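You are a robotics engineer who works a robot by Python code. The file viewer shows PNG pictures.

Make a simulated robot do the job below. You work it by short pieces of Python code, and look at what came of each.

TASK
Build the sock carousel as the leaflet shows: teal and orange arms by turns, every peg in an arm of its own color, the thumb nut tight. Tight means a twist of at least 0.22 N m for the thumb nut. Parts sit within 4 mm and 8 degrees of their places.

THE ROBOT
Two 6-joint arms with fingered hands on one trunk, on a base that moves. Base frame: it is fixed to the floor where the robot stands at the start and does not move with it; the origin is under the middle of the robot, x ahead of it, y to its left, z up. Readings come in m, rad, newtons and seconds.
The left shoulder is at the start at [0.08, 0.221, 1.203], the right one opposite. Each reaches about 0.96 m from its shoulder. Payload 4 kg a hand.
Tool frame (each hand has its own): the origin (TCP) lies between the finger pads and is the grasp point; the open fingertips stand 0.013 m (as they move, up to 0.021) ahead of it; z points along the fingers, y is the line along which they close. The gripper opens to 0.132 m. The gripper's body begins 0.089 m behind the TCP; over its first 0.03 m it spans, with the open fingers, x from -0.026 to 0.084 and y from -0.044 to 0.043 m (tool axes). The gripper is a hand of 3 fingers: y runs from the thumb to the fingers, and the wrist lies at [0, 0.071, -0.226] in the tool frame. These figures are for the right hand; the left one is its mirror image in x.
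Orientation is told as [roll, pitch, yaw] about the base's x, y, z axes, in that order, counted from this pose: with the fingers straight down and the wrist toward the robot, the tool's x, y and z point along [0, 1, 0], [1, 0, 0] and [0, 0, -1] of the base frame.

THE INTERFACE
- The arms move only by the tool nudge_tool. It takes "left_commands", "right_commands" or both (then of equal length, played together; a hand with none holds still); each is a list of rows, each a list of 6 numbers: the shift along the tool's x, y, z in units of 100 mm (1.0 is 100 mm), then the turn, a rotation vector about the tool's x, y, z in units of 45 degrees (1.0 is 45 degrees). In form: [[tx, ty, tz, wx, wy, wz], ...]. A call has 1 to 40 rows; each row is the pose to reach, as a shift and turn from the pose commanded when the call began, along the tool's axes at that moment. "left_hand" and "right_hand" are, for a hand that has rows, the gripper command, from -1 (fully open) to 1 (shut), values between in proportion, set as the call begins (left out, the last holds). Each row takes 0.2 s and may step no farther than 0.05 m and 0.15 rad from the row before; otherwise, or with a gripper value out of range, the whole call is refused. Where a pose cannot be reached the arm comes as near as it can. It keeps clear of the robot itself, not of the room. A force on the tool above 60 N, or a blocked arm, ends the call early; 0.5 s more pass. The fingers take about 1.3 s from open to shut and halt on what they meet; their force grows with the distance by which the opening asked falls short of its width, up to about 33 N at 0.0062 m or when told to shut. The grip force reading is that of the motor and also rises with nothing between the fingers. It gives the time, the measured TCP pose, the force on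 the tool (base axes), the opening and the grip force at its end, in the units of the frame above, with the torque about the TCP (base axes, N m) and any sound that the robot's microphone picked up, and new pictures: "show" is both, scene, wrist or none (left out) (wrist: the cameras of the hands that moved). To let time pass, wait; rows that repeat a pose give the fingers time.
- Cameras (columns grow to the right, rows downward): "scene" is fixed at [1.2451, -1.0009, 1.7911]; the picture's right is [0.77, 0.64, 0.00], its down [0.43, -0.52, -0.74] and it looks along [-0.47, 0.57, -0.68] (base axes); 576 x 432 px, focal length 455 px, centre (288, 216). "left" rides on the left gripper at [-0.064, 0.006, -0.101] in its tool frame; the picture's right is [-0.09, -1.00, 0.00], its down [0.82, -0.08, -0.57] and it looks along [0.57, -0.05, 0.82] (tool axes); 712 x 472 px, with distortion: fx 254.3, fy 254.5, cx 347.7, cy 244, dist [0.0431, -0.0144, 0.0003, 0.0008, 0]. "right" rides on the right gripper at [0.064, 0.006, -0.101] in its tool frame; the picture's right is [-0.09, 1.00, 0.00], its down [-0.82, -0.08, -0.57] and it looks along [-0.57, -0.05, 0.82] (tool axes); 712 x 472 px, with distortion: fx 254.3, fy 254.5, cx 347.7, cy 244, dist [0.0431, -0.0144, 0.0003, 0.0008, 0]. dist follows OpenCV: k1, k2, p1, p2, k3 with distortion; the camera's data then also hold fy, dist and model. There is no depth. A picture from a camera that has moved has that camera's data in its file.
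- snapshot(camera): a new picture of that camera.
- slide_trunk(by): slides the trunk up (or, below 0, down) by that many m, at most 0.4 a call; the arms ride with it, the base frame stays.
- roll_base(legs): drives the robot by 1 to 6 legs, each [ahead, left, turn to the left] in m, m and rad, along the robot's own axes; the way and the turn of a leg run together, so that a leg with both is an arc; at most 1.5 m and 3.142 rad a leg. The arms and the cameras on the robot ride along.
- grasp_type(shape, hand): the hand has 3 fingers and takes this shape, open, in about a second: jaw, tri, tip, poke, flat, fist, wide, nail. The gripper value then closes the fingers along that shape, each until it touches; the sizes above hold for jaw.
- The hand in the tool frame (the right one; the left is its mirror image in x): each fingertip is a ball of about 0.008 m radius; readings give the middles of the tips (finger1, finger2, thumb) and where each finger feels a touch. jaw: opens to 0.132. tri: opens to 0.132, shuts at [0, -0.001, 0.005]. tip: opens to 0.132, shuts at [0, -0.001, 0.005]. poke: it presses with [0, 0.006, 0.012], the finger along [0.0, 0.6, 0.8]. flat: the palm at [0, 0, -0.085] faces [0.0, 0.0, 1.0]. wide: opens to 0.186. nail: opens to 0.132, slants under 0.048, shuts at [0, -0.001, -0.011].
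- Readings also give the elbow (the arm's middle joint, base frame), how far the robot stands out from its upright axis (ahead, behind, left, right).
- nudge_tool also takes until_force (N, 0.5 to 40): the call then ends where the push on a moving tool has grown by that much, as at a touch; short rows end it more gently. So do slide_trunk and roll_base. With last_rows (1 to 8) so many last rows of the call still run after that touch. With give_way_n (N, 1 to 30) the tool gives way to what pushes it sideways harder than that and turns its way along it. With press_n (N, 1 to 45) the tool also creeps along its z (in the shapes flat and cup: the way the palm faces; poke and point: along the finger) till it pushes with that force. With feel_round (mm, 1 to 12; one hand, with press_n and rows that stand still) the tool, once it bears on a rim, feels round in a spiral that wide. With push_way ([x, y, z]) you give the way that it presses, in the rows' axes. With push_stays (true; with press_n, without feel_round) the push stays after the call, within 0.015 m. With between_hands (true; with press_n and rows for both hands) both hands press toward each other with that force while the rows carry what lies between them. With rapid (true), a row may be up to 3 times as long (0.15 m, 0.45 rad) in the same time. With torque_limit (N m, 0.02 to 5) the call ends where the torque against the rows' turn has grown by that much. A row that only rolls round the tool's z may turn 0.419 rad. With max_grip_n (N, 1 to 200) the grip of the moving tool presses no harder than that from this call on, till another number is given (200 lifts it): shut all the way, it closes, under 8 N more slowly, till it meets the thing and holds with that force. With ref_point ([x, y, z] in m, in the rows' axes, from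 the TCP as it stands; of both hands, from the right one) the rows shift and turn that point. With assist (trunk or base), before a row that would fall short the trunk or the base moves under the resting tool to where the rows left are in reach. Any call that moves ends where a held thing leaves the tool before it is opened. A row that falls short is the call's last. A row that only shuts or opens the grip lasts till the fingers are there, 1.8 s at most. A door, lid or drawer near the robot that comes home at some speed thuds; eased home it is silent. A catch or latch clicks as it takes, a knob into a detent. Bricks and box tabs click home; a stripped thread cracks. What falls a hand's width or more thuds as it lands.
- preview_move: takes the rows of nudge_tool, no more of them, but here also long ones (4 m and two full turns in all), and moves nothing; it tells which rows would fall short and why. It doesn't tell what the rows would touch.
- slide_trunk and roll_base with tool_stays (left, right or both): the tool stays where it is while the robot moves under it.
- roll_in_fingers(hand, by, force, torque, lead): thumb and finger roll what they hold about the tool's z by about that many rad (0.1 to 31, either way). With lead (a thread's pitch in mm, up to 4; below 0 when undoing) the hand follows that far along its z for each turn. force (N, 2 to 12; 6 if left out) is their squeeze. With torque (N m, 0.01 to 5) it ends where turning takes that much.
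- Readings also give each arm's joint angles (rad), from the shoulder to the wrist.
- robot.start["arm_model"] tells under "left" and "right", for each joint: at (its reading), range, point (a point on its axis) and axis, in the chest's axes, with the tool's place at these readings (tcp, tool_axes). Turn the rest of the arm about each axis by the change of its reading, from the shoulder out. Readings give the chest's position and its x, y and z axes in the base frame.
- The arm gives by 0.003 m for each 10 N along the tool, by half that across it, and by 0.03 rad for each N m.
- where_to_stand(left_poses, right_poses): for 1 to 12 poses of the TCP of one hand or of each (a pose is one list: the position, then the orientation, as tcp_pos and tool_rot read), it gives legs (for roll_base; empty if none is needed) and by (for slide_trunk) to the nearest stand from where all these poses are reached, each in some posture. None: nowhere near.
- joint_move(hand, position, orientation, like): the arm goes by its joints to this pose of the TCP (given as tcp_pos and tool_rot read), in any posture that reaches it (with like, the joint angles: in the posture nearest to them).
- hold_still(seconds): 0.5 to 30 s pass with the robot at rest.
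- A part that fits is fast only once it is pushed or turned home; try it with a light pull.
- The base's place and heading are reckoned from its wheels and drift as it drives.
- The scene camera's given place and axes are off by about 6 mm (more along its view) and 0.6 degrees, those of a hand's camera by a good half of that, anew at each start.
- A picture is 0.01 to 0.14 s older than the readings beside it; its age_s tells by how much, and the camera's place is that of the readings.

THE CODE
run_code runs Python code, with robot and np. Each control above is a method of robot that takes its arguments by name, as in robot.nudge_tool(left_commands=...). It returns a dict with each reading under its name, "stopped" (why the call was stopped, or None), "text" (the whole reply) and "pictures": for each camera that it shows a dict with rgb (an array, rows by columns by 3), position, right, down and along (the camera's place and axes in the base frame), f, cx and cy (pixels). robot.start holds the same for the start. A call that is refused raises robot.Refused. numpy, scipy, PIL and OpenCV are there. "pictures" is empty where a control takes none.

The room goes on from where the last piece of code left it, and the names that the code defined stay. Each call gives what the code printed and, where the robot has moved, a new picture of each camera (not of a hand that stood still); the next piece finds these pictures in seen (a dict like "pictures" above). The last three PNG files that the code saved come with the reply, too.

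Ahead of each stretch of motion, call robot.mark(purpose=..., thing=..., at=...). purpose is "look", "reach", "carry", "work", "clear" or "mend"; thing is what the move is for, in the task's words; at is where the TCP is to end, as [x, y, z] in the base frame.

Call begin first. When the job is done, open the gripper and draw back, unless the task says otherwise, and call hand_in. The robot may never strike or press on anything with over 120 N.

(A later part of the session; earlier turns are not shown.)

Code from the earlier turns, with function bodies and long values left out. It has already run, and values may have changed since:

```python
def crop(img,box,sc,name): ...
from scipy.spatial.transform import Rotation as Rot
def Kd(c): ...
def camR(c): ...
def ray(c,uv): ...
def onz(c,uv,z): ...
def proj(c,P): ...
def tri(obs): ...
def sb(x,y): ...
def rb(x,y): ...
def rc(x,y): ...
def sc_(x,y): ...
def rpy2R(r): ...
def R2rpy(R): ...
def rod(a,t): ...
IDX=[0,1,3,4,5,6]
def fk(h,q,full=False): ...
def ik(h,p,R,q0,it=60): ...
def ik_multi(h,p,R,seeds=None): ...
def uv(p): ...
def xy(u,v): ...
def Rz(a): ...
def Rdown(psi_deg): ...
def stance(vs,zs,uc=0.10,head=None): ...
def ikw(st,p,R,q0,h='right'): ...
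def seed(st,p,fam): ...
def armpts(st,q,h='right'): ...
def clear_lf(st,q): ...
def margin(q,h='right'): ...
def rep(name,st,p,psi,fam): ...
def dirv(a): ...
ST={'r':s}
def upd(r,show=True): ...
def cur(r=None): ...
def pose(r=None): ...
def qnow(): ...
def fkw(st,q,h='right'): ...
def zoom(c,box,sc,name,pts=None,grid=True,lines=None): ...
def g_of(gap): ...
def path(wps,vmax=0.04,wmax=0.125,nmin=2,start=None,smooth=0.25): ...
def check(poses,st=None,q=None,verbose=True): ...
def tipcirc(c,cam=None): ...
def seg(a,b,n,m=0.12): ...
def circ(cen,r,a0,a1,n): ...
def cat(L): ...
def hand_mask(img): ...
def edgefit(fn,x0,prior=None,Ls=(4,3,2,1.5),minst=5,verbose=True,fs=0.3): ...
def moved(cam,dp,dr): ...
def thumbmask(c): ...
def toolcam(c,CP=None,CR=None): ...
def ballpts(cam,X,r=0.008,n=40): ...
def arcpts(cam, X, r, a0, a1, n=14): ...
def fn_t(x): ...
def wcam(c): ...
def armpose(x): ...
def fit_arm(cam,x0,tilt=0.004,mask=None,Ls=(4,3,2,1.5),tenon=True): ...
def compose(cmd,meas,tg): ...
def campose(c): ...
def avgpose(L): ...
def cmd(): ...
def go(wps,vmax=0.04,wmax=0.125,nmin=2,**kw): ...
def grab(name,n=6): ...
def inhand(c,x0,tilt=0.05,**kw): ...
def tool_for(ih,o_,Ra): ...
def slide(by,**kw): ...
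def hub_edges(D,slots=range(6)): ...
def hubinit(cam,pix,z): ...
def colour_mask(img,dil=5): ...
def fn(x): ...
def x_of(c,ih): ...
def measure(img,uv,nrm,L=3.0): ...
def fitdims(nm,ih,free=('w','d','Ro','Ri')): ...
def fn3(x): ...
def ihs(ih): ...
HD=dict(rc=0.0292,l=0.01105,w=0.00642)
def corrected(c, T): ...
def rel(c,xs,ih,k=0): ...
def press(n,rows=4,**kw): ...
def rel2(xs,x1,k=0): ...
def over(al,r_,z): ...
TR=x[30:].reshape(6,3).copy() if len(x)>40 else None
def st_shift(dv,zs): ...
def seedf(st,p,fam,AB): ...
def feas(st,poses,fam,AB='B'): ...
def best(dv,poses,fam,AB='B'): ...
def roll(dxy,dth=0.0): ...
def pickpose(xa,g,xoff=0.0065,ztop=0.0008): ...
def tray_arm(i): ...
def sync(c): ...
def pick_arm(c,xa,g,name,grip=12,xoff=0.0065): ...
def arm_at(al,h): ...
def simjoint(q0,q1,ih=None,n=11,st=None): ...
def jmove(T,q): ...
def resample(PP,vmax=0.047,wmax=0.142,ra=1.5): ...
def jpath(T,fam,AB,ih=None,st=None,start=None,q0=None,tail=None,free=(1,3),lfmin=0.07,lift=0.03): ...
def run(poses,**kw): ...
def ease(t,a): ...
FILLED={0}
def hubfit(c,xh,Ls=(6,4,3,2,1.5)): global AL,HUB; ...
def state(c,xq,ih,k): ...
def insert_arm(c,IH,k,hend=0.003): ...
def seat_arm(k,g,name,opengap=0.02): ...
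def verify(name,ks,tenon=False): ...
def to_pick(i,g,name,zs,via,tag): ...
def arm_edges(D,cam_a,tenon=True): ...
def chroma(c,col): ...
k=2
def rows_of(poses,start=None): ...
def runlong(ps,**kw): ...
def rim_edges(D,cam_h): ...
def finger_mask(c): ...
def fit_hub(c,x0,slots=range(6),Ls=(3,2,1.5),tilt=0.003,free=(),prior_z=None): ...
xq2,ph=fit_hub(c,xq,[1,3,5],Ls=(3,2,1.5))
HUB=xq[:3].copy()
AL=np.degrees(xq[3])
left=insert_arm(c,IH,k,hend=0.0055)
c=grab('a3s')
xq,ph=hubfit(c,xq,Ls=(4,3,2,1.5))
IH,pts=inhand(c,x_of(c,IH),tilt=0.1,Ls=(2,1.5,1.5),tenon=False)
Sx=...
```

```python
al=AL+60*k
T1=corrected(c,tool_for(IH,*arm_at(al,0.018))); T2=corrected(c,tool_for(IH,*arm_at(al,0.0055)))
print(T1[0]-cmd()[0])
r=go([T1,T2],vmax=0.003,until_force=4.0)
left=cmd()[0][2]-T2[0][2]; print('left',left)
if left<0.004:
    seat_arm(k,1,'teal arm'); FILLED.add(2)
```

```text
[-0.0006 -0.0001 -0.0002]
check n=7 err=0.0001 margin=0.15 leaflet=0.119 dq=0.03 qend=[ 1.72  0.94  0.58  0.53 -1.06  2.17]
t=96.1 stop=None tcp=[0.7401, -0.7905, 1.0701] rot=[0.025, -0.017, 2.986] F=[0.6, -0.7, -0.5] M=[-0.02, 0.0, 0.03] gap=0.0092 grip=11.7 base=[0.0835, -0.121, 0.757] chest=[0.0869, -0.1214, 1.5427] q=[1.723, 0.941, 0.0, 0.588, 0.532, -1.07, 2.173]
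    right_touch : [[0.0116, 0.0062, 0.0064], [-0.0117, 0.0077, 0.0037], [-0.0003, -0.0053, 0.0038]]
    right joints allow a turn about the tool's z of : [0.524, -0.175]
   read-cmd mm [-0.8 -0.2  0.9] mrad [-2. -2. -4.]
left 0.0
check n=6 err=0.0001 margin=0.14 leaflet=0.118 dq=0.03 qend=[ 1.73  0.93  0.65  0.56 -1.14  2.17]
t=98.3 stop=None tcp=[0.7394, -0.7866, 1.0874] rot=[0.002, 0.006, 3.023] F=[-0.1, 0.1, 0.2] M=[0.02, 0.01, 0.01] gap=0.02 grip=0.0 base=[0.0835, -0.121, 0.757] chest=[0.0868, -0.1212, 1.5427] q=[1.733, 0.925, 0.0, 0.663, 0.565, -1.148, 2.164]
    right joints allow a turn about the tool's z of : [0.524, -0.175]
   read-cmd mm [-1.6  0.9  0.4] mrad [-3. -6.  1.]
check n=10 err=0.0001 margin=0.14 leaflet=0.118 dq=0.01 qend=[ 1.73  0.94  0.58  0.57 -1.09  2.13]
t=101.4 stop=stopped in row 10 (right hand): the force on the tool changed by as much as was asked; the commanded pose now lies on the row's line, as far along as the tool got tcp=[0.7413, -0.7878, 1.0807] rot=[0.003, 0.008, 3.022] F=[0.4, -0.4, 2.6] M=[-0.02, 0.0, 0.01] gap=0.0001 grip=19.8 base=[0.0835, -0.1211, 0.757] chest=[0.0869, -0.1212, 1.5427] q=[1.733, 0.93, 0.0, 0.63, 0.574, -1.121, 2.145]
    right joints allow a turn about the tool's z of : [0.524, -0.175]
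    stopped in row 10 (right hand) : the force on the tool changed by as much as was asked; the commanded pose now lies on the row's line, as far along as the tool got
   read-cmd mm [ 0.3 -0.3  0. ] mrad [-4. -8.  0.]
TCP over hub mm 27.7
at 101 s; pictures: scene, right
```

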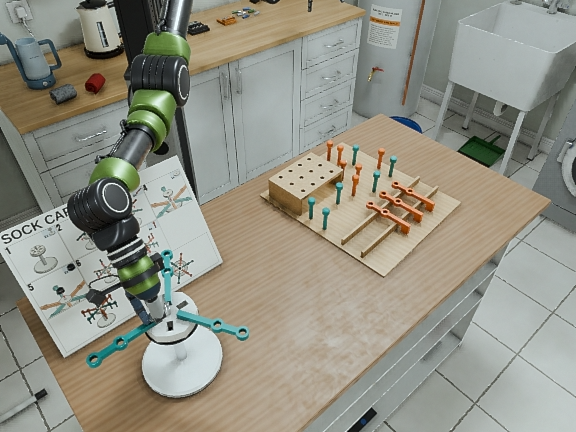

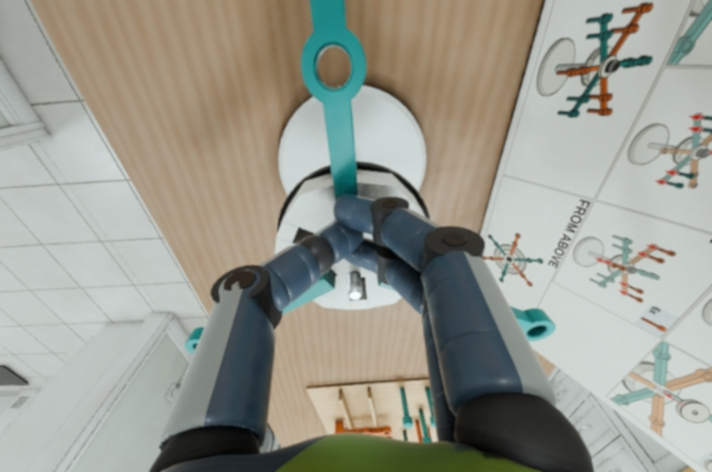

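```python
TR[:,0]-=0.001; TR[:,1]-=0.0015; ZA=0.9232
c,xa=to_pick(3,-1,'orange arm',1.45,[([0.86,-0.62,1.14],Rdown(205)),([0.90,-0.30,1.11],Rdown(245))],'a4h')
```

```text
check n=21 err=0.0001 margin=0.14 leaflet=0.114 dq=0.12 qend=[ 0.57  0.75  0.92  0.67 -1.49  1.83]
t=107.0 stop=None tcp=[0.9144, -0.0397, 1.066] rot=[0.003, 0.002, -1.633] F=[0.1, 0.3, -0.2] M=[-0.01, 0.03, 0.01] gap=0.0266 grip=0.1 base=[0.0835, -0.121, 0.757] chest=[0.0874, -0.1196, 1.5426] q=[0.572, 0.733, 0.0, 0.963, 0.677, -1.506, 1.836]
    right joints allow a turn about the tool's z of : [1.047, -0.698]
   read-cmd mm [-1.3  1.2 -0.7] mrad [ 2. -3. -2.]
t=108.8 stop=None tcp=[0.9151, -0.0401, 0.9746] rot=[0.005, 0.002, -1.633] F=[-0.7, 0.1, 0.6] M=[-0.02, -0.02, 0.0] gap=0.0266 grip=0.1 base=[0.0835, -0.121, 0.757] chest=[0.0866, -0.1197, 1.45] q=[0.572, 0.735, 0.0, 0.962, 0.677, -1.506, 1.834]
sync [-0.8  0.6  0.7]
fit n=130 med=0.15 in=0.92
[ 0.9222 -0.0398  0.9233  3.0847  0.0001 -0.0009] [ 0.      0.0011  0.0001  0.0037  0.0001 -0.0009]
at 109 s; pictures: scene, right, left, a.png
```

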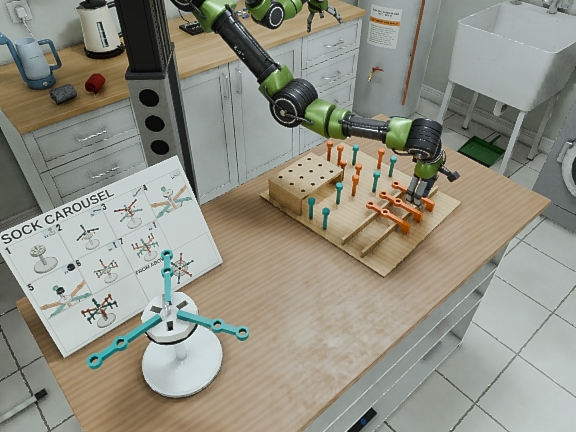

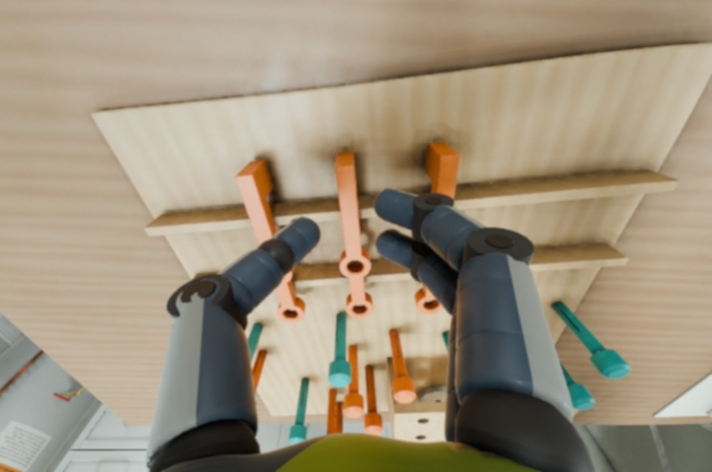

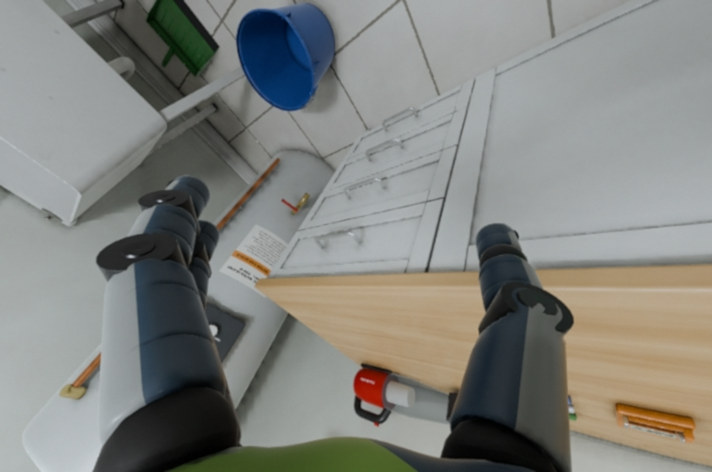

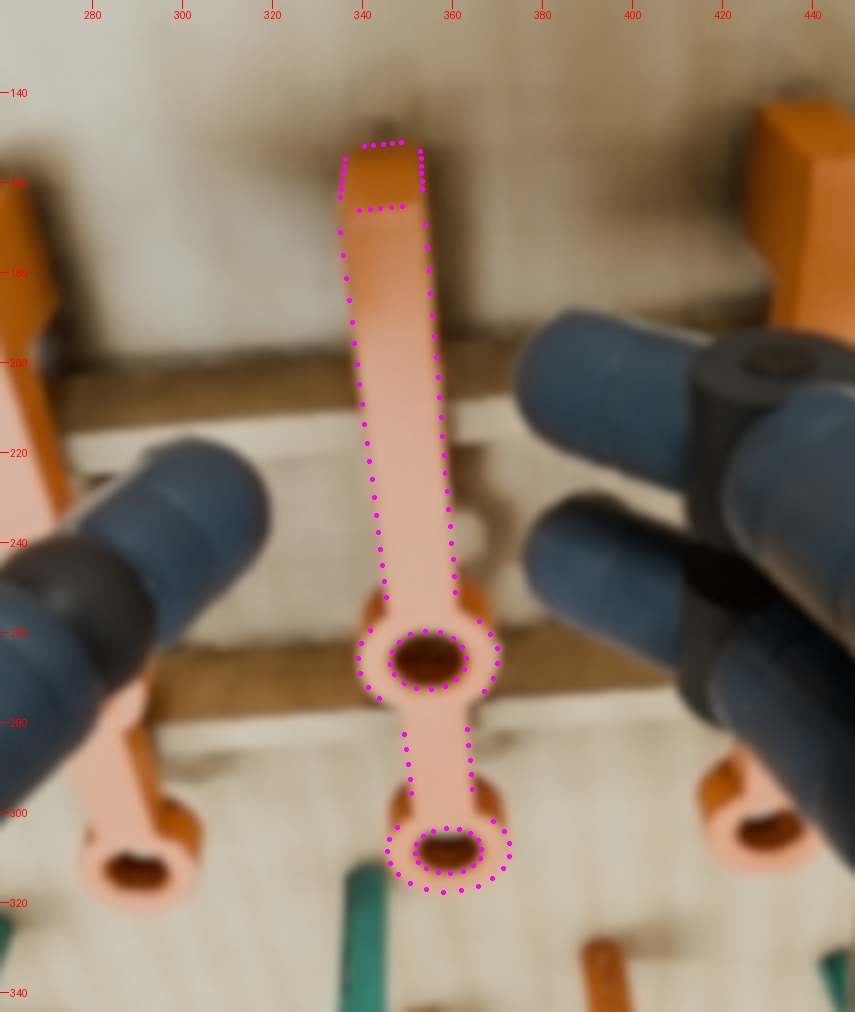

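```python
def pickpose(xa,g,xoff=0.009,ztop=0.0015):
    o_,Ra=armpose(xa); R=Rdown(np.degrees(xa[3])-90*g)
    return o_+xoff*dirv(np.degrees(xa[3]))+[0,0,ztop]+R@[0,0.0003,0],R
IH=pick_arm(c,xa,-1,'a4g',xoff=0.009)
assert abs(IH[0][2])<0.003 and ST['r']['right_finger_gap']>0.007
k=5
robot.mark(purpose='carry',thing='orange arm',at=tool_for(IH,*arm_at(AL+60*k,0))[0].tolist())
r=slide(0.115)
T=tool_for(IH,*arm_at(AL+60*k,0.05))
r=go([([0.90,-0.33,1.12],Rdown(240)),(T[0]+[0.03,0.06,0.03],T[1]),T],vmax=0.047)
c=grab('a4p'); sync(c)
xq,ph=hubfit(c,np.r_[HUB,np.radians(AL),0,0])
IH,pts=inhand(c,x_of(c,IH),Ls=(3,2,1.5)); print(ihs(IH)); state(c,xq,IH,k)
zoom(c,(230,10,460,385),3,'b.png',pts=np.r_[ph,pts])
```

```text
check n=5 err=0.0001 margin=0.52 leaflet=0.245 dq=0.06 qend=[ 0.57  0.76  0.76  0.69 -1.38  1.73]
t=110.1 stop=None tcp=[0.9133, -0.0392, 0.9233] rot=[0.002, 0.0, -1.622] F=[0.1, -0.3, 0.0] M=[-0.04, 0.01, -0.03] gap=0.0245 grip=0.0 base=[0.0835, -0.121, 0.757] chest=[0.0868, -0.1195, 1.45] q=[0.571, 0.747, 0.0, 0.792, 0.689, -1.391, 1.731]
    right joints allow a turn about the tool's z of : [1.047, -0.349]
   read-cmd mm [ 0.1  0.4 -1.5] mrad [-0. -2.  6.]
t=111.4 stop=None tcp=[0.9137, -0.0389, 0.9229] rot=[0.003, 0.0, -1.622] F=[-0.4, -0.1, 0.2] M=[0.01, 0.01, 0.02] gap=0.0087 grip=11.5 base=[0.0835, -0.121, 0.757] chest=[0.0867, -0.1195, 1.45] q=[0.571, 0.749, 0.0, 0.787, 0.689, -1.388, 1.73]
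    left_mean force : [0.11, 0.26, 0.02]
    right_mean force : [0.04, -0.15, 0.41]
    right_touch : [[0.0124, 0.0056, 0.0042], [-0.0118, 0.0063, 0.0046], [-0.0007, -0.0063, 0.0041]]
    right joints allow a turn about the tool's z of : [1.047, -0.349]
   read-cmd mm [ 0.5  0.7 -1.9] mrad [-0. -3.  6.]
fit n=119 med=0.20 in=0.89
o=[ 8.6 -0.8  1.1] rv=[ 0.036 -0.009 -0.006] bottom=[ 8.3 -2.  32.9]
t=113.5 stop=None tcp=[0.9148, -0.0396, 1.0379] rot=[0.002, 0.0, -1.622] F=[0.1, 0.9, -0.2] M=[-0.01, 0.0, 0.01] gap=0.0087 grip=12.0 base=[0.0835, -0.121, 0.757] chest=[0.0879, -0.1189, 1.5634] q=[0.571, 0.747, 0.0, 0.791, 0.689, -1.389, 1.731]
    right_touch : [[0.0124, 0.0057, 0.005], [-0.0111, 0.0065, 0.0051], [0.0, -0.0059, 0.0031]]
check n=20 err=0.0000 margin=0.22 leaflet=0.083 dq=0.11 qend=[ 1.64  0.72  1.07  0.45 -1.3   2.36]
t=118.0 stop=None tcp=[0.7495, -0.7173, 1.1158] rot=[0.007, -0.042, 3.015] F=[0.0, 0.3, -0.7] M=[-0.01, 0.0, 0.0] gap=0.0085 grip=11.8 base=[0.0835, -0.121, 0.757] chest=[0.0865, -0.1218, 1.5637] q=[1.642, 0.728, 0.0, 1.056, 0.447, -1.295, 2.367]
    right_touch : [[0.0122, 0.0061, 0.0046], [-0.011, 0.0054, 0.0042], [-0.0007, -0.0057, 0.0035]]
    right joints allow a turn about the tool's z of : [0.524, -0.873]
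   read-cmd mm [ 0.7 -0.4 -0.1] mrad [ 2.  6. -1.]
sync [ 0.7 -0.1 -0. ]
fit n=125 med=0.10 in=0.98
hub [ 0.7453 -0.7542  1.0546  2.4984 -0.0013  0.0007] 143.15
fit n=118 med=0.26 in=0.75
o=[ 8.9 -1.  -0.1] rv=[ 0.024  0.018 -0.006] bottom=[ 9.5 -1.8 31.7]
bottom-slot mm [-1.55 -0.15 29.65] turn [ 0.015  0.026 -0.001]
at 118 s; pictures: scene, right, left, a.png, b.png
```

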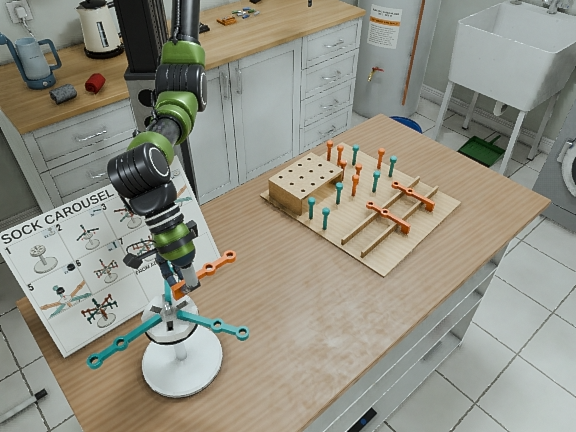

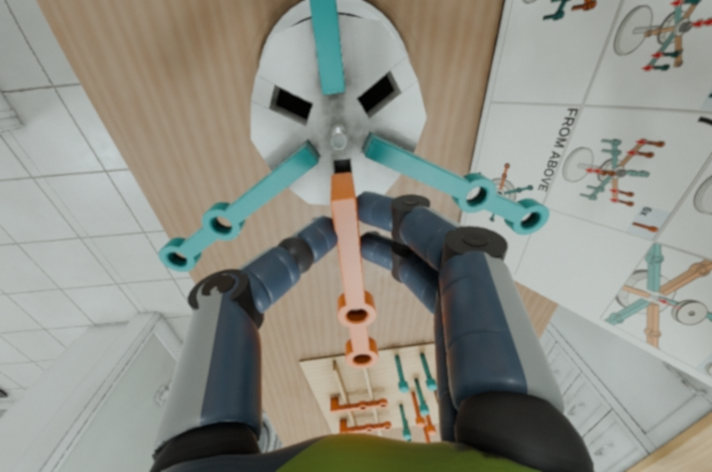

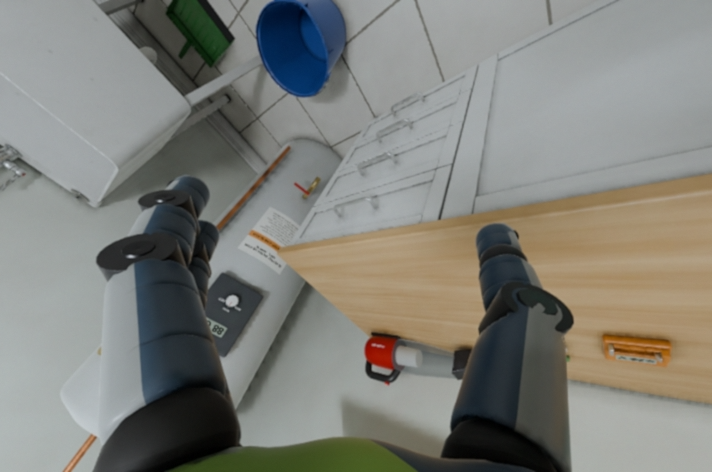

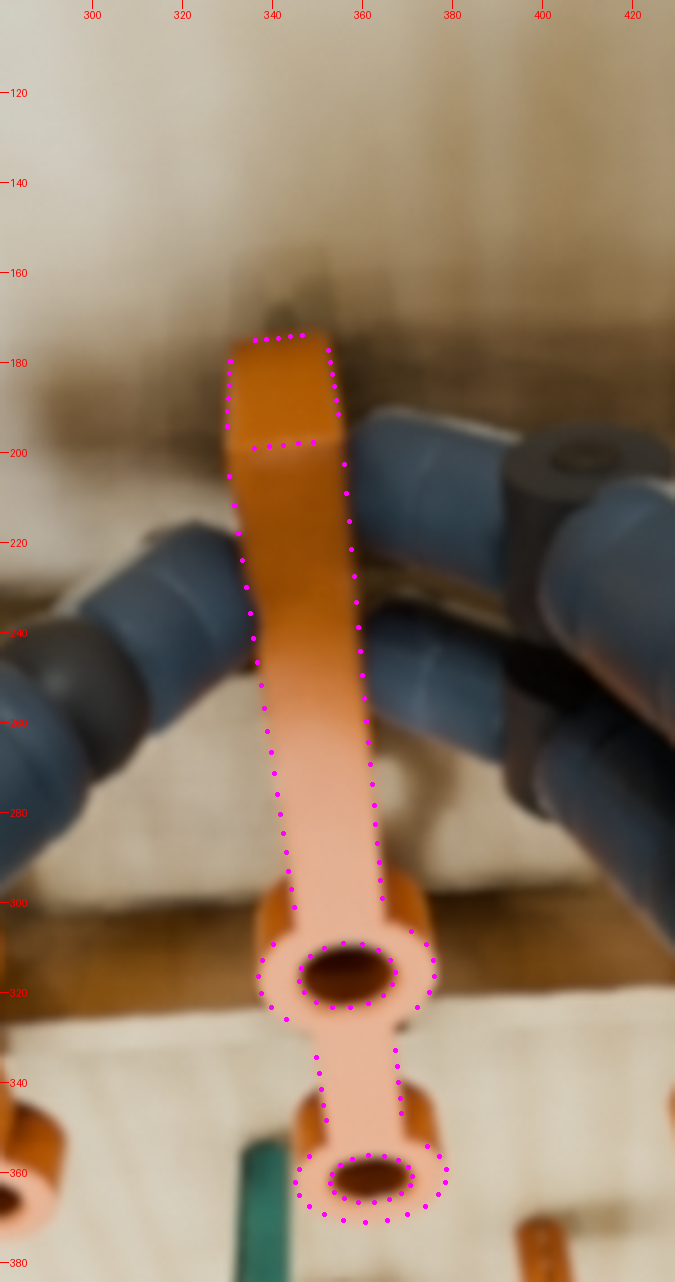

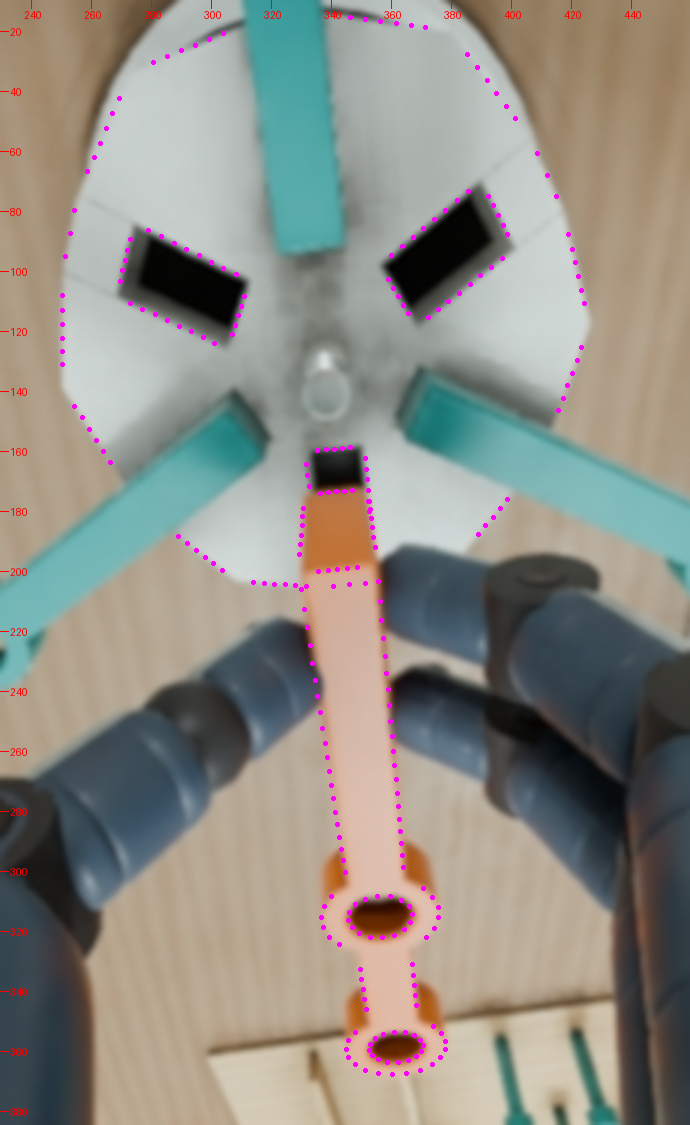

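```python
def seat_arm(k,g,name,opengap=0.019,hup=0.040):
    al=AL+60*k; Rp=Rdown(al-90*g); p0,R0_=cmd()
    robot.mark(purpose='work',thing=name,at=over(al,HD['rc']+0.005,0.026).tolist())
    up=over(al,HD['rc']+0.005,hup)
    r=run([(p0,R0_)]*2+path([(p0+[0,0,0.012],R0_),(up,Rp)],vmax=0.012,start=cmd()),gap=opengap)
    r=run([cmd()]*2+path([(over(al,HD['rc']+0.005,0.019),Rp)],vmax=0.004,start=cmd()),hand=1.0,max_grip_n=20,until_force=6.0)
    print('TCP over hub mm',round((pose()[0][2]-HUB[2])*1e3,1))
def lower_arm(c,IH,k,tag,g=-1):
    r=go([corrected(c,tool_for(IH,*arm_at(AL+60*k,0.025)))],vmax=0.02)
    c=grab(tag); xq,ph=hubfit(c,np.r_[HUB,np.radians(AL),0,0],Ls=(4,3,2,1.5))
    IH,pts=inhand(c,x_of(c,IH),Ls=(2,1.5,1.5),tenon=(g<0),tilt=0.05); print(ihs(IH)); state(c,xq,IH,k)
    zoom(c,(290,120,400,230) if g<0 else (250,30,450,330),9 if g<0 else 4,'a.png',pts=np.r_[ph,pts]); return c,IH
c,IH=lower_arm(c,IH,k,'a4q')
```

```text
check n=3 err=0.0001 margin=0.22 leaflet=0.083 dq=0.04 qend=[ 1.65  0.72  1.    0.49 -1.24  2.34]
t=119.9 stop=None tcp=[0.7495, -0.7148, 1.0906] rot=[-0.015, -0.021, 3.015] F=[-1.0, -0.4, 0.1] M=[-0.01, 0.03, -0.01] gap=0.0086 grip=11.5 base=[0.0835, -0.121, 0.757] chest=[0.0865, -0.1221, 1.5637] q=[1.655, 0.717, 0.0, 1.0, 0.492, -1.241, 2.33]
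    right_touch : [[0.0121, 0.0061, 0.0049], [-0.011, 0.0049, 0.0051], [0.0, -0.0056, 0.0043]]
    right joints allow a turn about the tool's z of : [0.524, -0.873]
   read-cmd mm [ 0.6  1.4 -0.9] mrad [-4. -3. -1.]
fit n=109 med=0.10 in=0.96
hub [ 0.7447 -0.7548  1.0547  2.4988 -0.0022 -0.0008] 143.17
fit n=119 med=0.27 in=0.71
o=[ 8.6 -1.2  0.8] rv=[ 0.018  0.003 -0.001] bottom=[ 8.7 -1.8 32.6]
bottom-slot mm [ 1.44 -0.64  3.97] turn [ 0.003 -0.015 -0.006]
at 120 s; pictures: scene, right, a.png
```

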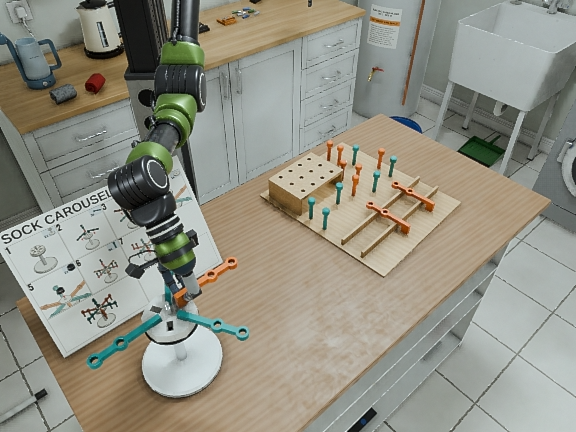

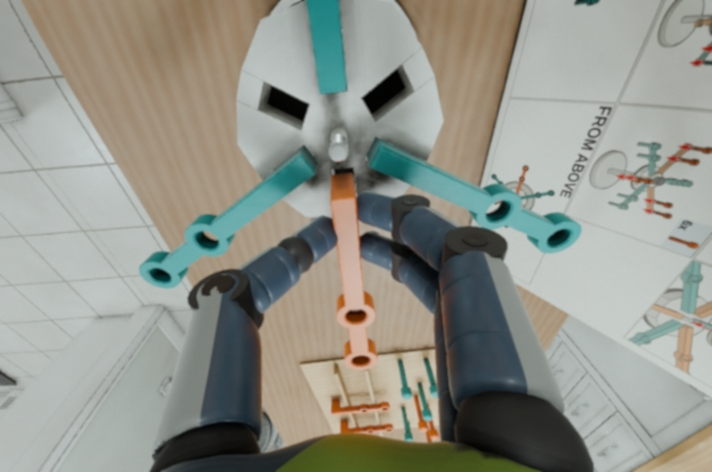

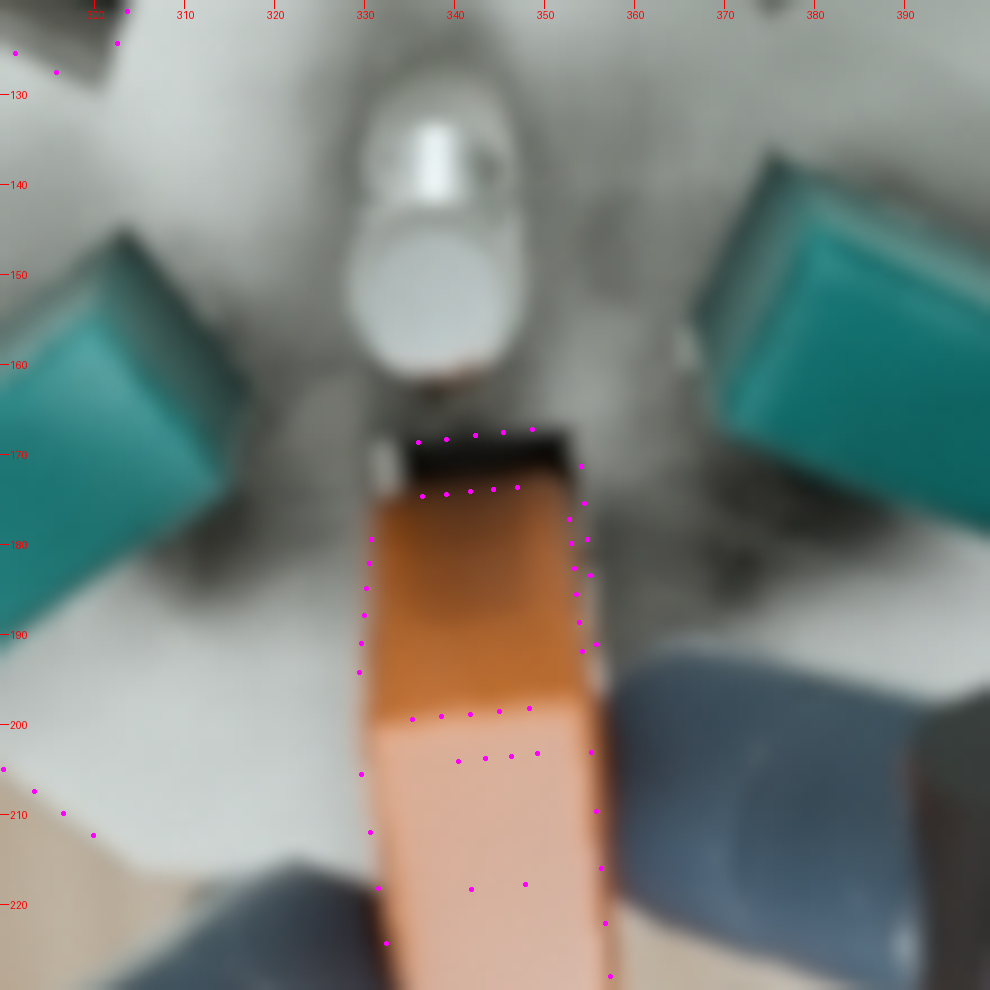

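```python
IH=(np.array([0.0088,-0.0011,0.0004]),Rot.from_rotvec([0.022,0.010,-0.003]).as_matrix()@np.diag([-1.,1,-1])); print(ihs(IH))
def insert_arm(c,IH,k,hend=0.009):
    al=AL+60*k
    T1=corrected(c,tool_for(IH,*arm_at(al,0.024))); T2=corrected(c,tool_for(IH,*arm_at(al,hend)))
    ps=[T1]+path([T2],vmax=0.0035,start=T1)
    r=run(ps,until_force=4.0)
    left=cmd()[0][2]-T2[0][2]; print('left to go mm',round(left*1e3,1)); return left
left=insert_arm(c,IH,k)
if left<0.003:
    seat_arm(k,-1,'orange arm'); FILLED.add(k)
```

```text
o=[ 8.8 -1.1  0.4] rv=[ 0.022  0.01  -0.003] bottom=[ 9.1 -1.8 32.2]
check n=8 err=0.0000 margin=0.22 leaflet=0.079 dq=0.01 qend=[ 1.65  0.72  0.96  0.49 -1.21  2.31]
t=121.8 stop=None tcp=[0.7472, -0.7162, 1.0749] rot=[-0.008, -0.028, 3.023] F=[0.6, -0.3, 0.7] M=[0.0, 0.0, 0.02] gap=0.0086 grip=12.2 base=[0.0835, -0.121, 0.757] chest=[0.0865, -0.1221, 1.5637] q=[1.653, 0.721, 0.0, 0.949, 0.494, -1.204, 2.299]
    right_touch : [[0.0115, 0.0061, 0.0045], [-0.0108, 0.0059, 0.0047], [0.0003, -0.006, 0.0034]]
    right joints allow a turn about the tool's z of : [0.524, -0.698]
   read-cmd mm [-1.   0.7 -1.1] mrad [-3.  3.  3.]
left to go mm 0.0
check n=6 err=0.0001 margin=0.21 leaflet=0.079 dq=0.03 qend=[ 1.66  0.71  1.03  0.5  -1.24  2.32]
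t=124.1 stop=None tcp=[0.7493, -0.7214, 1.0938] rot=[0.004, 0.001, 3.025] F=[0.1, 0.3, 0.1] M=[0.02, -0.02, 0.0] gap=0.0185 grip=0.0 base=[0.0835, -0.121, 0.757] chest=[0.0863, -0.122, 1.5637] q=[1.66, 0.71, 0.0, 1.018, 0.503, -1.232, 2.307]
    right joints allow a turn about the tool's z of : [0.524, -0.873]
   read-cmd mm [ 0.5 -0.6 -0.9] mrad [-4. -1.  3.]
check n=10 err=0.0000 margin=0.21 leaflet=0.076 dq=0.01 qend=[ 1.66  0.71  0.97  0.51 -1.18  2.29]
t=127.2 stop=stopped in row 10 (right hand): the force on the tool changed by as much as was asked; the commanded pose now lies on the row's line, as far along as the tool got tcp=[0.7491, -0.7206, 1.0799] rot=[0.004, 0.001, 3.025] F=[-0.6, 0.8, 1.5] M=[-0.02, 0.0, -0.01] gap=0.0 grip=20.1 base=[0.0835, -0.121, 0.757] chest=[0.0864, -0.1219, 1.5636] q=[1.658, 0.71, 0.0, 0.981, 0.508, -1.199, 2.288]
    right joints allow a turn about the tool's z of : [0.524, -0.873]
    stopped in row 10 (right hand) : the force on the tool changed by as much as was asked; the commanded pose now lies on the row's line, as far along as the tool got
   read-cmd mm [0.3 0.2 0. ] mrad [-4. -1.  3.]
TCP over hub mm 25.2
at 127 s; pictures: scene, right
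```

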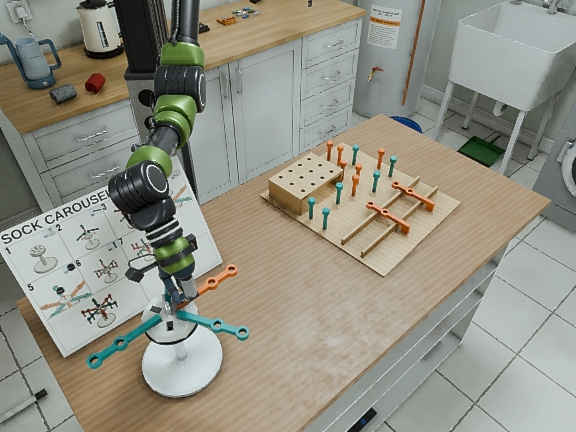

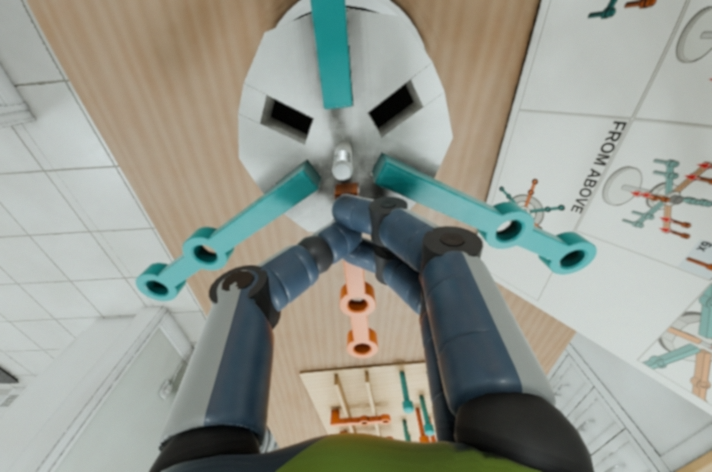

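```python
ih_n=(np.array([0.0088,-0.001,0.0006]),Rot.from_rotvec([0.03,0.005,0]).as_matrix()@np.diag([-1.,1,-1]))
for zs in (1.30,1.33,1.36,1.39,1.42):
    st=st_shift(0,zs)
    for h in (0.0,0.025,0.07):
        T=tool_for(ih_n,*arm_at(AL+180,h)); q,e=ikw(st,*T,seedf(st,T[0],1,'B')); print(zs,h,'e=%.4f'%e,q[IDX].round(2),'lf %.3f'%clear_lf(st,q))
    T=(over(AL+180,0.034,0.026),Rdown(AL+180+90)); q,e=ikw(st,*T,seedf(st,T[0],1,'B')); print(zs,'press e=%.4f'%e,q[IDX].round(2),'lf %.3f'%clear_lf(st,q))
    P,R=pickpose(tray_arm(4),-1)
    for h in (0,0.05,0.13):
        q,e=ikw(st,P+[0,0,h],R,seedf(st,P,-1,'B')); print('    pick',h,'e=%.4f'%e,q[IDX].round(2))
```

```text
1.3 0.0 e=0.0001 [ 1.52  1.36  0.44 -0.67 -1.67 -1.8 ] lf 0.065
1.3 0.025 e=0.0001 [ 1.52  1.39  0.43 -0.67 -1.69 -1.82] lf 0.075
1.3 0.07 e=0.0001 [ 1.52  1.5   0.35 -0.67 -1.71 -1.83] lf 0.100
1.3 press e=0.0000 [ 1.51  1.34  0.51 -0.7  -1.71 -1.83] lf 0.061
    pick 0 e=0.0000 [ 0.47  0.85  1.03  0.65 -1.6   2.04]
    pick 0.05 e=0.0000 [ 0.47  0.9   1.1   0.65 -1.68  2.1 ]
    pick 0.13 e=0.0000 [ 0.47  1.    1.14  0.67 -1.8   2.19]
1.33 0.0 e=0.0001 [ 1.52  1.33  0.42 -0.66 -1.63 -1.76] lf 0.081
1.33 0.025 e=0.0001 [ 1.52  1.35  0.44 -0.67 -1.66 -1.79] lf 0.089
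1.33 0.07 e=0.0000 [ 1.52  1.42  0.41 -0.67 -1.7  -1.83] lf 0.109
1.33 press e=0.0000 [ 1.51  1.3   0.5  -0.7  -1.68 -1.8 ] lf 0.075
    pick 0 e=0.0000 [ 0.47  0.83  0.98  0.65 -1.54  1.99]
    pick 0.05 e=0.0000 [ 0.47  0.87  1.06  0.65 -1.63  2.06]
    pick 0.13 e=0.0001 [ 0.47  0.95  1.13  0.66 -1.76  2.16]
1.36 0.0 e=0.0000 [ 1.52  1.32  0.35 -0.66 -1.57 -1.72] lf 0.105
1.36 0.025 e=0.0001 [ 1.52  1.32  0.41 -0.66 -1.62 -1.76] lf 0.107
1.36 0.07 e=0.0001 [ 1.52  1.37  0.44 -0.67 -1.68 -1.81] lf 0.122
1.36 press e=0.0000 [ 1.51  1.27  0.47 -0.7  -1.63 -1.77] lf 0.093
    pick 0 e=0.0000 [ 0.47  0.82  0.91  0.65 -1.48  1.95]
    pick 0.05 e=0.0000 [ 0.47  0.84  1.02  0.65 -1.58  2.02]
    pick 0.13 e=0.0000 [ 0.47  0.92  1.11  0.65 -1.71  2.13]
1.39 0.0 e=0.0014 [ 1.52  1.34  0.21 -0.67 -1.47 -1.65] lf 0.140
1.39 0.025 e=0.0001 [ 1.52  1.32  0.33 -0.66 -1.55 -1.71] lf 0.134
1.39 0.07 e=0.0001 [ 1.52  1.33  0.43 -0.67 -1.64 -1.78] lf 0.138
1.39 press e=0.0001 [ 1.51  1.26  0.4  -0.69 -1.57 -1.72] lf 0.118
    pick 0 e=0.0000 [ 0.47  0.82  0.83  0.66 -1.41  1.89]
    pick 0.05 e=0.0000 [ 0.47  0.83  0.96  0.65 -1.52  1.98]
    pick 0.13 e=0.0000 [ 0.47  0.89  1.09  0.65 -1.67  2.09]
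1.42 0.0 e=0.0069 [ 1.52  1.25  0.31 -0.66 -1.48 -1.65] lf 0.141
1.42 0.025 e=0.0019 [ 1.52  1.33  0.21 -0.67 -1.47 -1.64] lf 0.166
1.42 0.07 e=0.0001 [ 1.52  1.31  0.38 -0.66 -1.59 -1.74] lf 0.161
1.42 press e=0.0007 [ 1.51  1.31  0.21 -0.7  -1.46 -1.62] lf 0.161
    pick 0 e=0.0000 [ 0.47  0.83  0.72  0.67 -1.33  1.83]
    pick 0.05 e=0.0000 [ 0.47  0.82  0.89  0.65 -1.45  1.93]
    pick 0.13 e=0.0000 [ 0.47  0.86  1.05  0.65 -1.61  2.05]
at 127 s; pictures: none, as the robot has not moved
```

```python
TILT=[0.06]
def pickpose(xa,g,xoff=0.009,ztop=0.0015):
    o_,Ra=armpose(xa); R=Rdown(np.degrees(xa[3])-90*g)
    R=R@Rot.from_rotvec([0,TILT[0]*g,0]).as_matrix()   # fingers lean toward the ring end
    return o_+xoff*dirv(np.degrees(xa[3]))+[0,0,ztop-0.012*TILT[0]]+R@[0,0.0003,0],R
print(pickpose(tray_arm(4),-1)[1][:,2])
c,xa=to_pick(4,-1,'orange arm',1.34,[([0.86,-0.48,1.17],Rdown(215)),([0.89,-0.25,1.19],Rdown(245))],'a5h')
```

```text
[-0.0598  0.0039 -0.9982]
check n=20 err=0.0000 margin=0.21 leaflet=0.079 dq=0.11 qend=[ 0.48  0.9   0.96  0.67 -1.62  2.06]
t=131.9 stop=None tcp=[0.915, 0.025, 1.1973] rot=[-0.057, -0.002, -1.633] F=[-0.3, 0.1, 0.7] M=[-0.02, 0.03, -0.03] gap=0.0277 grip=0.0 base=[0.0835, -0.121, 0.757] chest=[0.0878, -0.1191, 1.5636] q=[0.48, 0.887, 0.0, 0.997, 0.672, -1.641, 2.061]
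    right joints allow a turn about the tool's z of : [0.873, -0.698]
   read-cmd mm [-1.6  2.1 -0.3] mrad [-2. -3.  3.]
t=135.2 stop=None tcp=[0.9155, 0.0255, 0.9736] rot=[-0.057, -0.003, -1.633] F=[0.2, -0.2, -0.4] M=[-0.01, -0.01, 0.02] gap=0.0277 grip=0.0 base=[0.0835, -0.121, 0.757] chest=[0.0873, -0.1188, 1.3407] q=[0.48, 0.888, 0.0, 0.991, 0.67, -1.639, 2.061]
sync [-1.5  2.3 -0.4]
fit n=130 med=0.13 in=0.92
[ 0.9262  0.0257  0.9214  3.083   0.0011 -0.0045] [ 0.0006  0.0031 -0.0018  0.0063  0.0011 -0.0045]
at 135 s; pictures: scene, right, left, a.png
```

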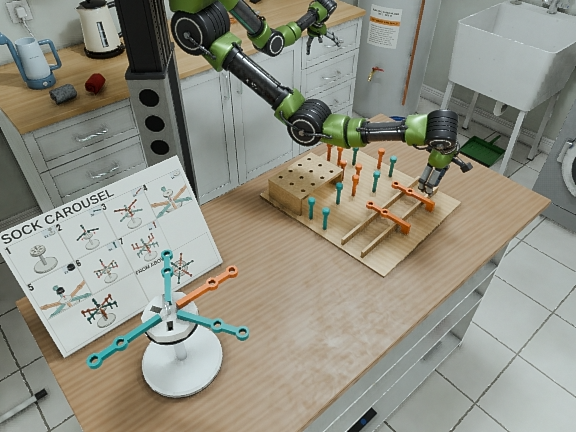

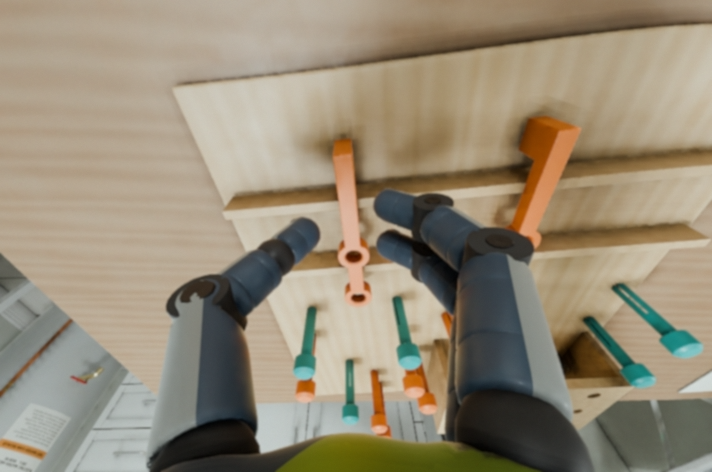

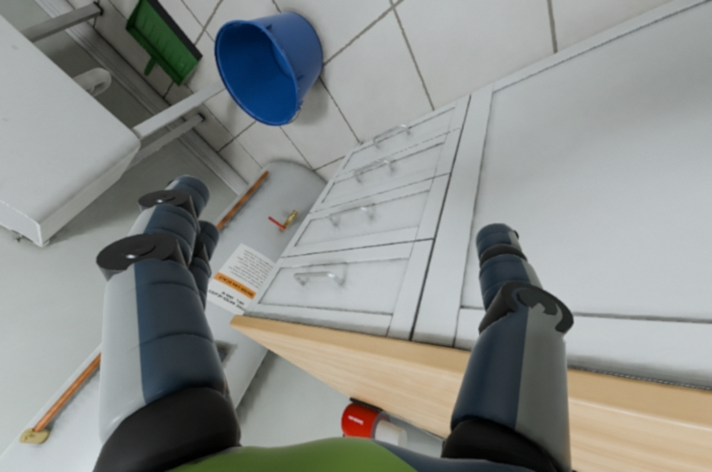

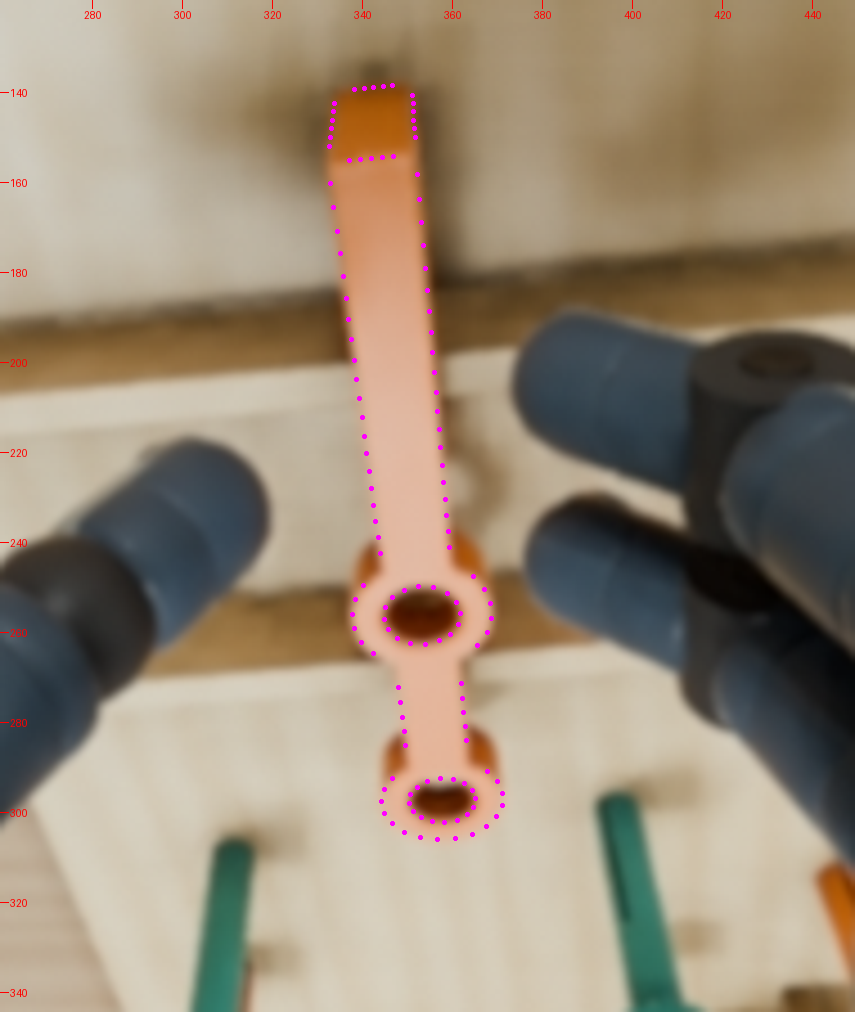

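```python
xa[2]=0.9222
IH=pick_arm(c,xa,-1,'a5g',xoff=0.009)
k=3
p0,R0_=cmd(); lifted=(p0+[0,0,0.085],R0_)
Th=tool_for(IH,*arm_at(AL+60*k,0.06))
def jpath2(head,T,fam,AB,**kw):
    global resample
    _rs=resample; resample=lambda PP:PP
    try: PP,qb=jpath(T,fam,AB,start=head[-1],**kw)
    finally: resample=_rs
    H=[]; a=cmd()
    for b in head:
        H+=[(a[0]+(b[0]-a[0])*t,a[1]) for t in np.linspace(0,1,10,endpoint=False)]; a=b
    return resample(H+PP),qb
ps,qb=jpath2([lifted],Th,1,'B',ih=IH,free=(1,3,5),lift=0.07); print(len(ps))
for p,R in ps[::3]: print(p,R[:,2],p+R@(IH[0]+IH[1]@[0.133,0,0]))
check(ps)
print(robot.preview_move(right_commands=rows_of(ps[:40]))['text'])
```

```text
check n=5 err=0.0000 margin=0.39 leaflet=0.239 dq=0.04 qend=[ 0.48  0.88  0.85  0.67 -1.52  1.97]
t=136.5 stop=None tcp=[0.9178, 0.0242, 0.9257] rot=[-0.059, -0.004, -1.631] F=[0.0, -0.1, 2.1] M=[-0.06, 0.02, 0.0] gap=0.0249 grip=0.1 base=[0.0835, -0.121, 0.757] chest=[0.0873, -0.1187, 1.3407] q=[0.478, 0.873, 0.0, 0.878, 0.668, -1.538, 1.983]
    right_touch : [None, [-0.0156, 0.0194, 0.0144], None]
    right joints allow a turn about the tool's z of : [0.873, -0.524]
   read-cmd mm [ 0.6 -1.7  2.7] mrad [-4. -1. -2.]
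t=137.9 stop=None tcp=[0.9177, 0.0245, 0.9272] rot=[-0.056, -0.008, -1.633] F=[0.4, -4.4, 6.7] M=[-0.12, 0.13, 0.05] gap=0.0085 grip=2.6 base=[0.0835, -0.1211, 0.757] chest=[0.0863, -0.1202, 1.3418] q=[0.478, 0.878, 0.0, 0.871, 0.665, -1.539, 1.981]
    left_mean force : [-0.01, -0.05, 0.1]
    right_mean force : [-0.42, -2.07, 4.57]
    right_touch : [None, [-0.0156, 0.0142, 0.0149], [0.0005, -0.0068, 0.0049]]
    right joints allow a turn about the tool's z of : [0.873, -0.524]
   read-cmd mm [ 0.5 -1.4  4.2] mrad [-8. -4. -4.]
fit n=51 med=0.32 in=0.65
o=[ 8.4 -0.5  3.7] rv=[ 0.085  0.062 -0.035] bottom=[10.3 -3.3 35.3]
jpath bump [ 0.1051  0.1425 -0.1863  0.0738 -0.0505 -0.023 ] lf 0.087 margin 0.11 qb [ 1.5405  1.3175  0.5895 -0.6128 -1.738  -1.8125]
27
[0.9172 0.0259 0.9386] [-0.0599  0.0035 -0.9982] [0.7924 0.0295 0.9339]
[ 0.9585 -0.0188  1.0369] [ 0.0863 -0.0582 -0.9946] [ 0.8358 -0.0276  1.0145]
[ 1.029  -0.1187  1.1058] [ 0.3604 -0.1744 -0.9163] [ 0.9206 -0.1575  1.0573]
[ 1.076  -0.2311  1.1755] [ 0.5829 -0.2599 -0.7698] [ 0.9913 -0.3046  1.1204]
[ 1.0925 -0.3568  1.2218] [ 0.7336 -0.2857 -0.6166] [ 1.0378 -0.4634  1.1864]
[ 1.0731 -0.4767  1.2202] [ 0.7843 -0.2413 -0.5715] [ 1.0518 -0.5998  1.2216]
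[ 1.0202 -0.5836  1.1866] [ 0.7259 -0.1655 -0.6676] [ 1.0382 -0.7033  1.2176]
[ 0.9363 -0.6758  1.1511] [ 0.5429 -0.0882 -0.8351] [ 0.9958 -0.78    1.1861]
[ 0.8262 -0.7513  1.1322] [ 0.2468 -0.0081 -0.969 ] [ 0.9179 -0.8353  1.1437]
check n=27 err=0.0001 margin=0.11 leaflet=0.087 dq=0.19 qend=[ 1.54  1.32  0.59 -0.61 -1.74 -1.81]
every row is in reach
right fingertips at the last pose, as now bent (base frame): [[0.774, -0.761, 1.125], [0.794, -0.774, 1.127], [0.766, -0.789, 1.125]]
at 138 s; pictures: scene, right, a.png
```

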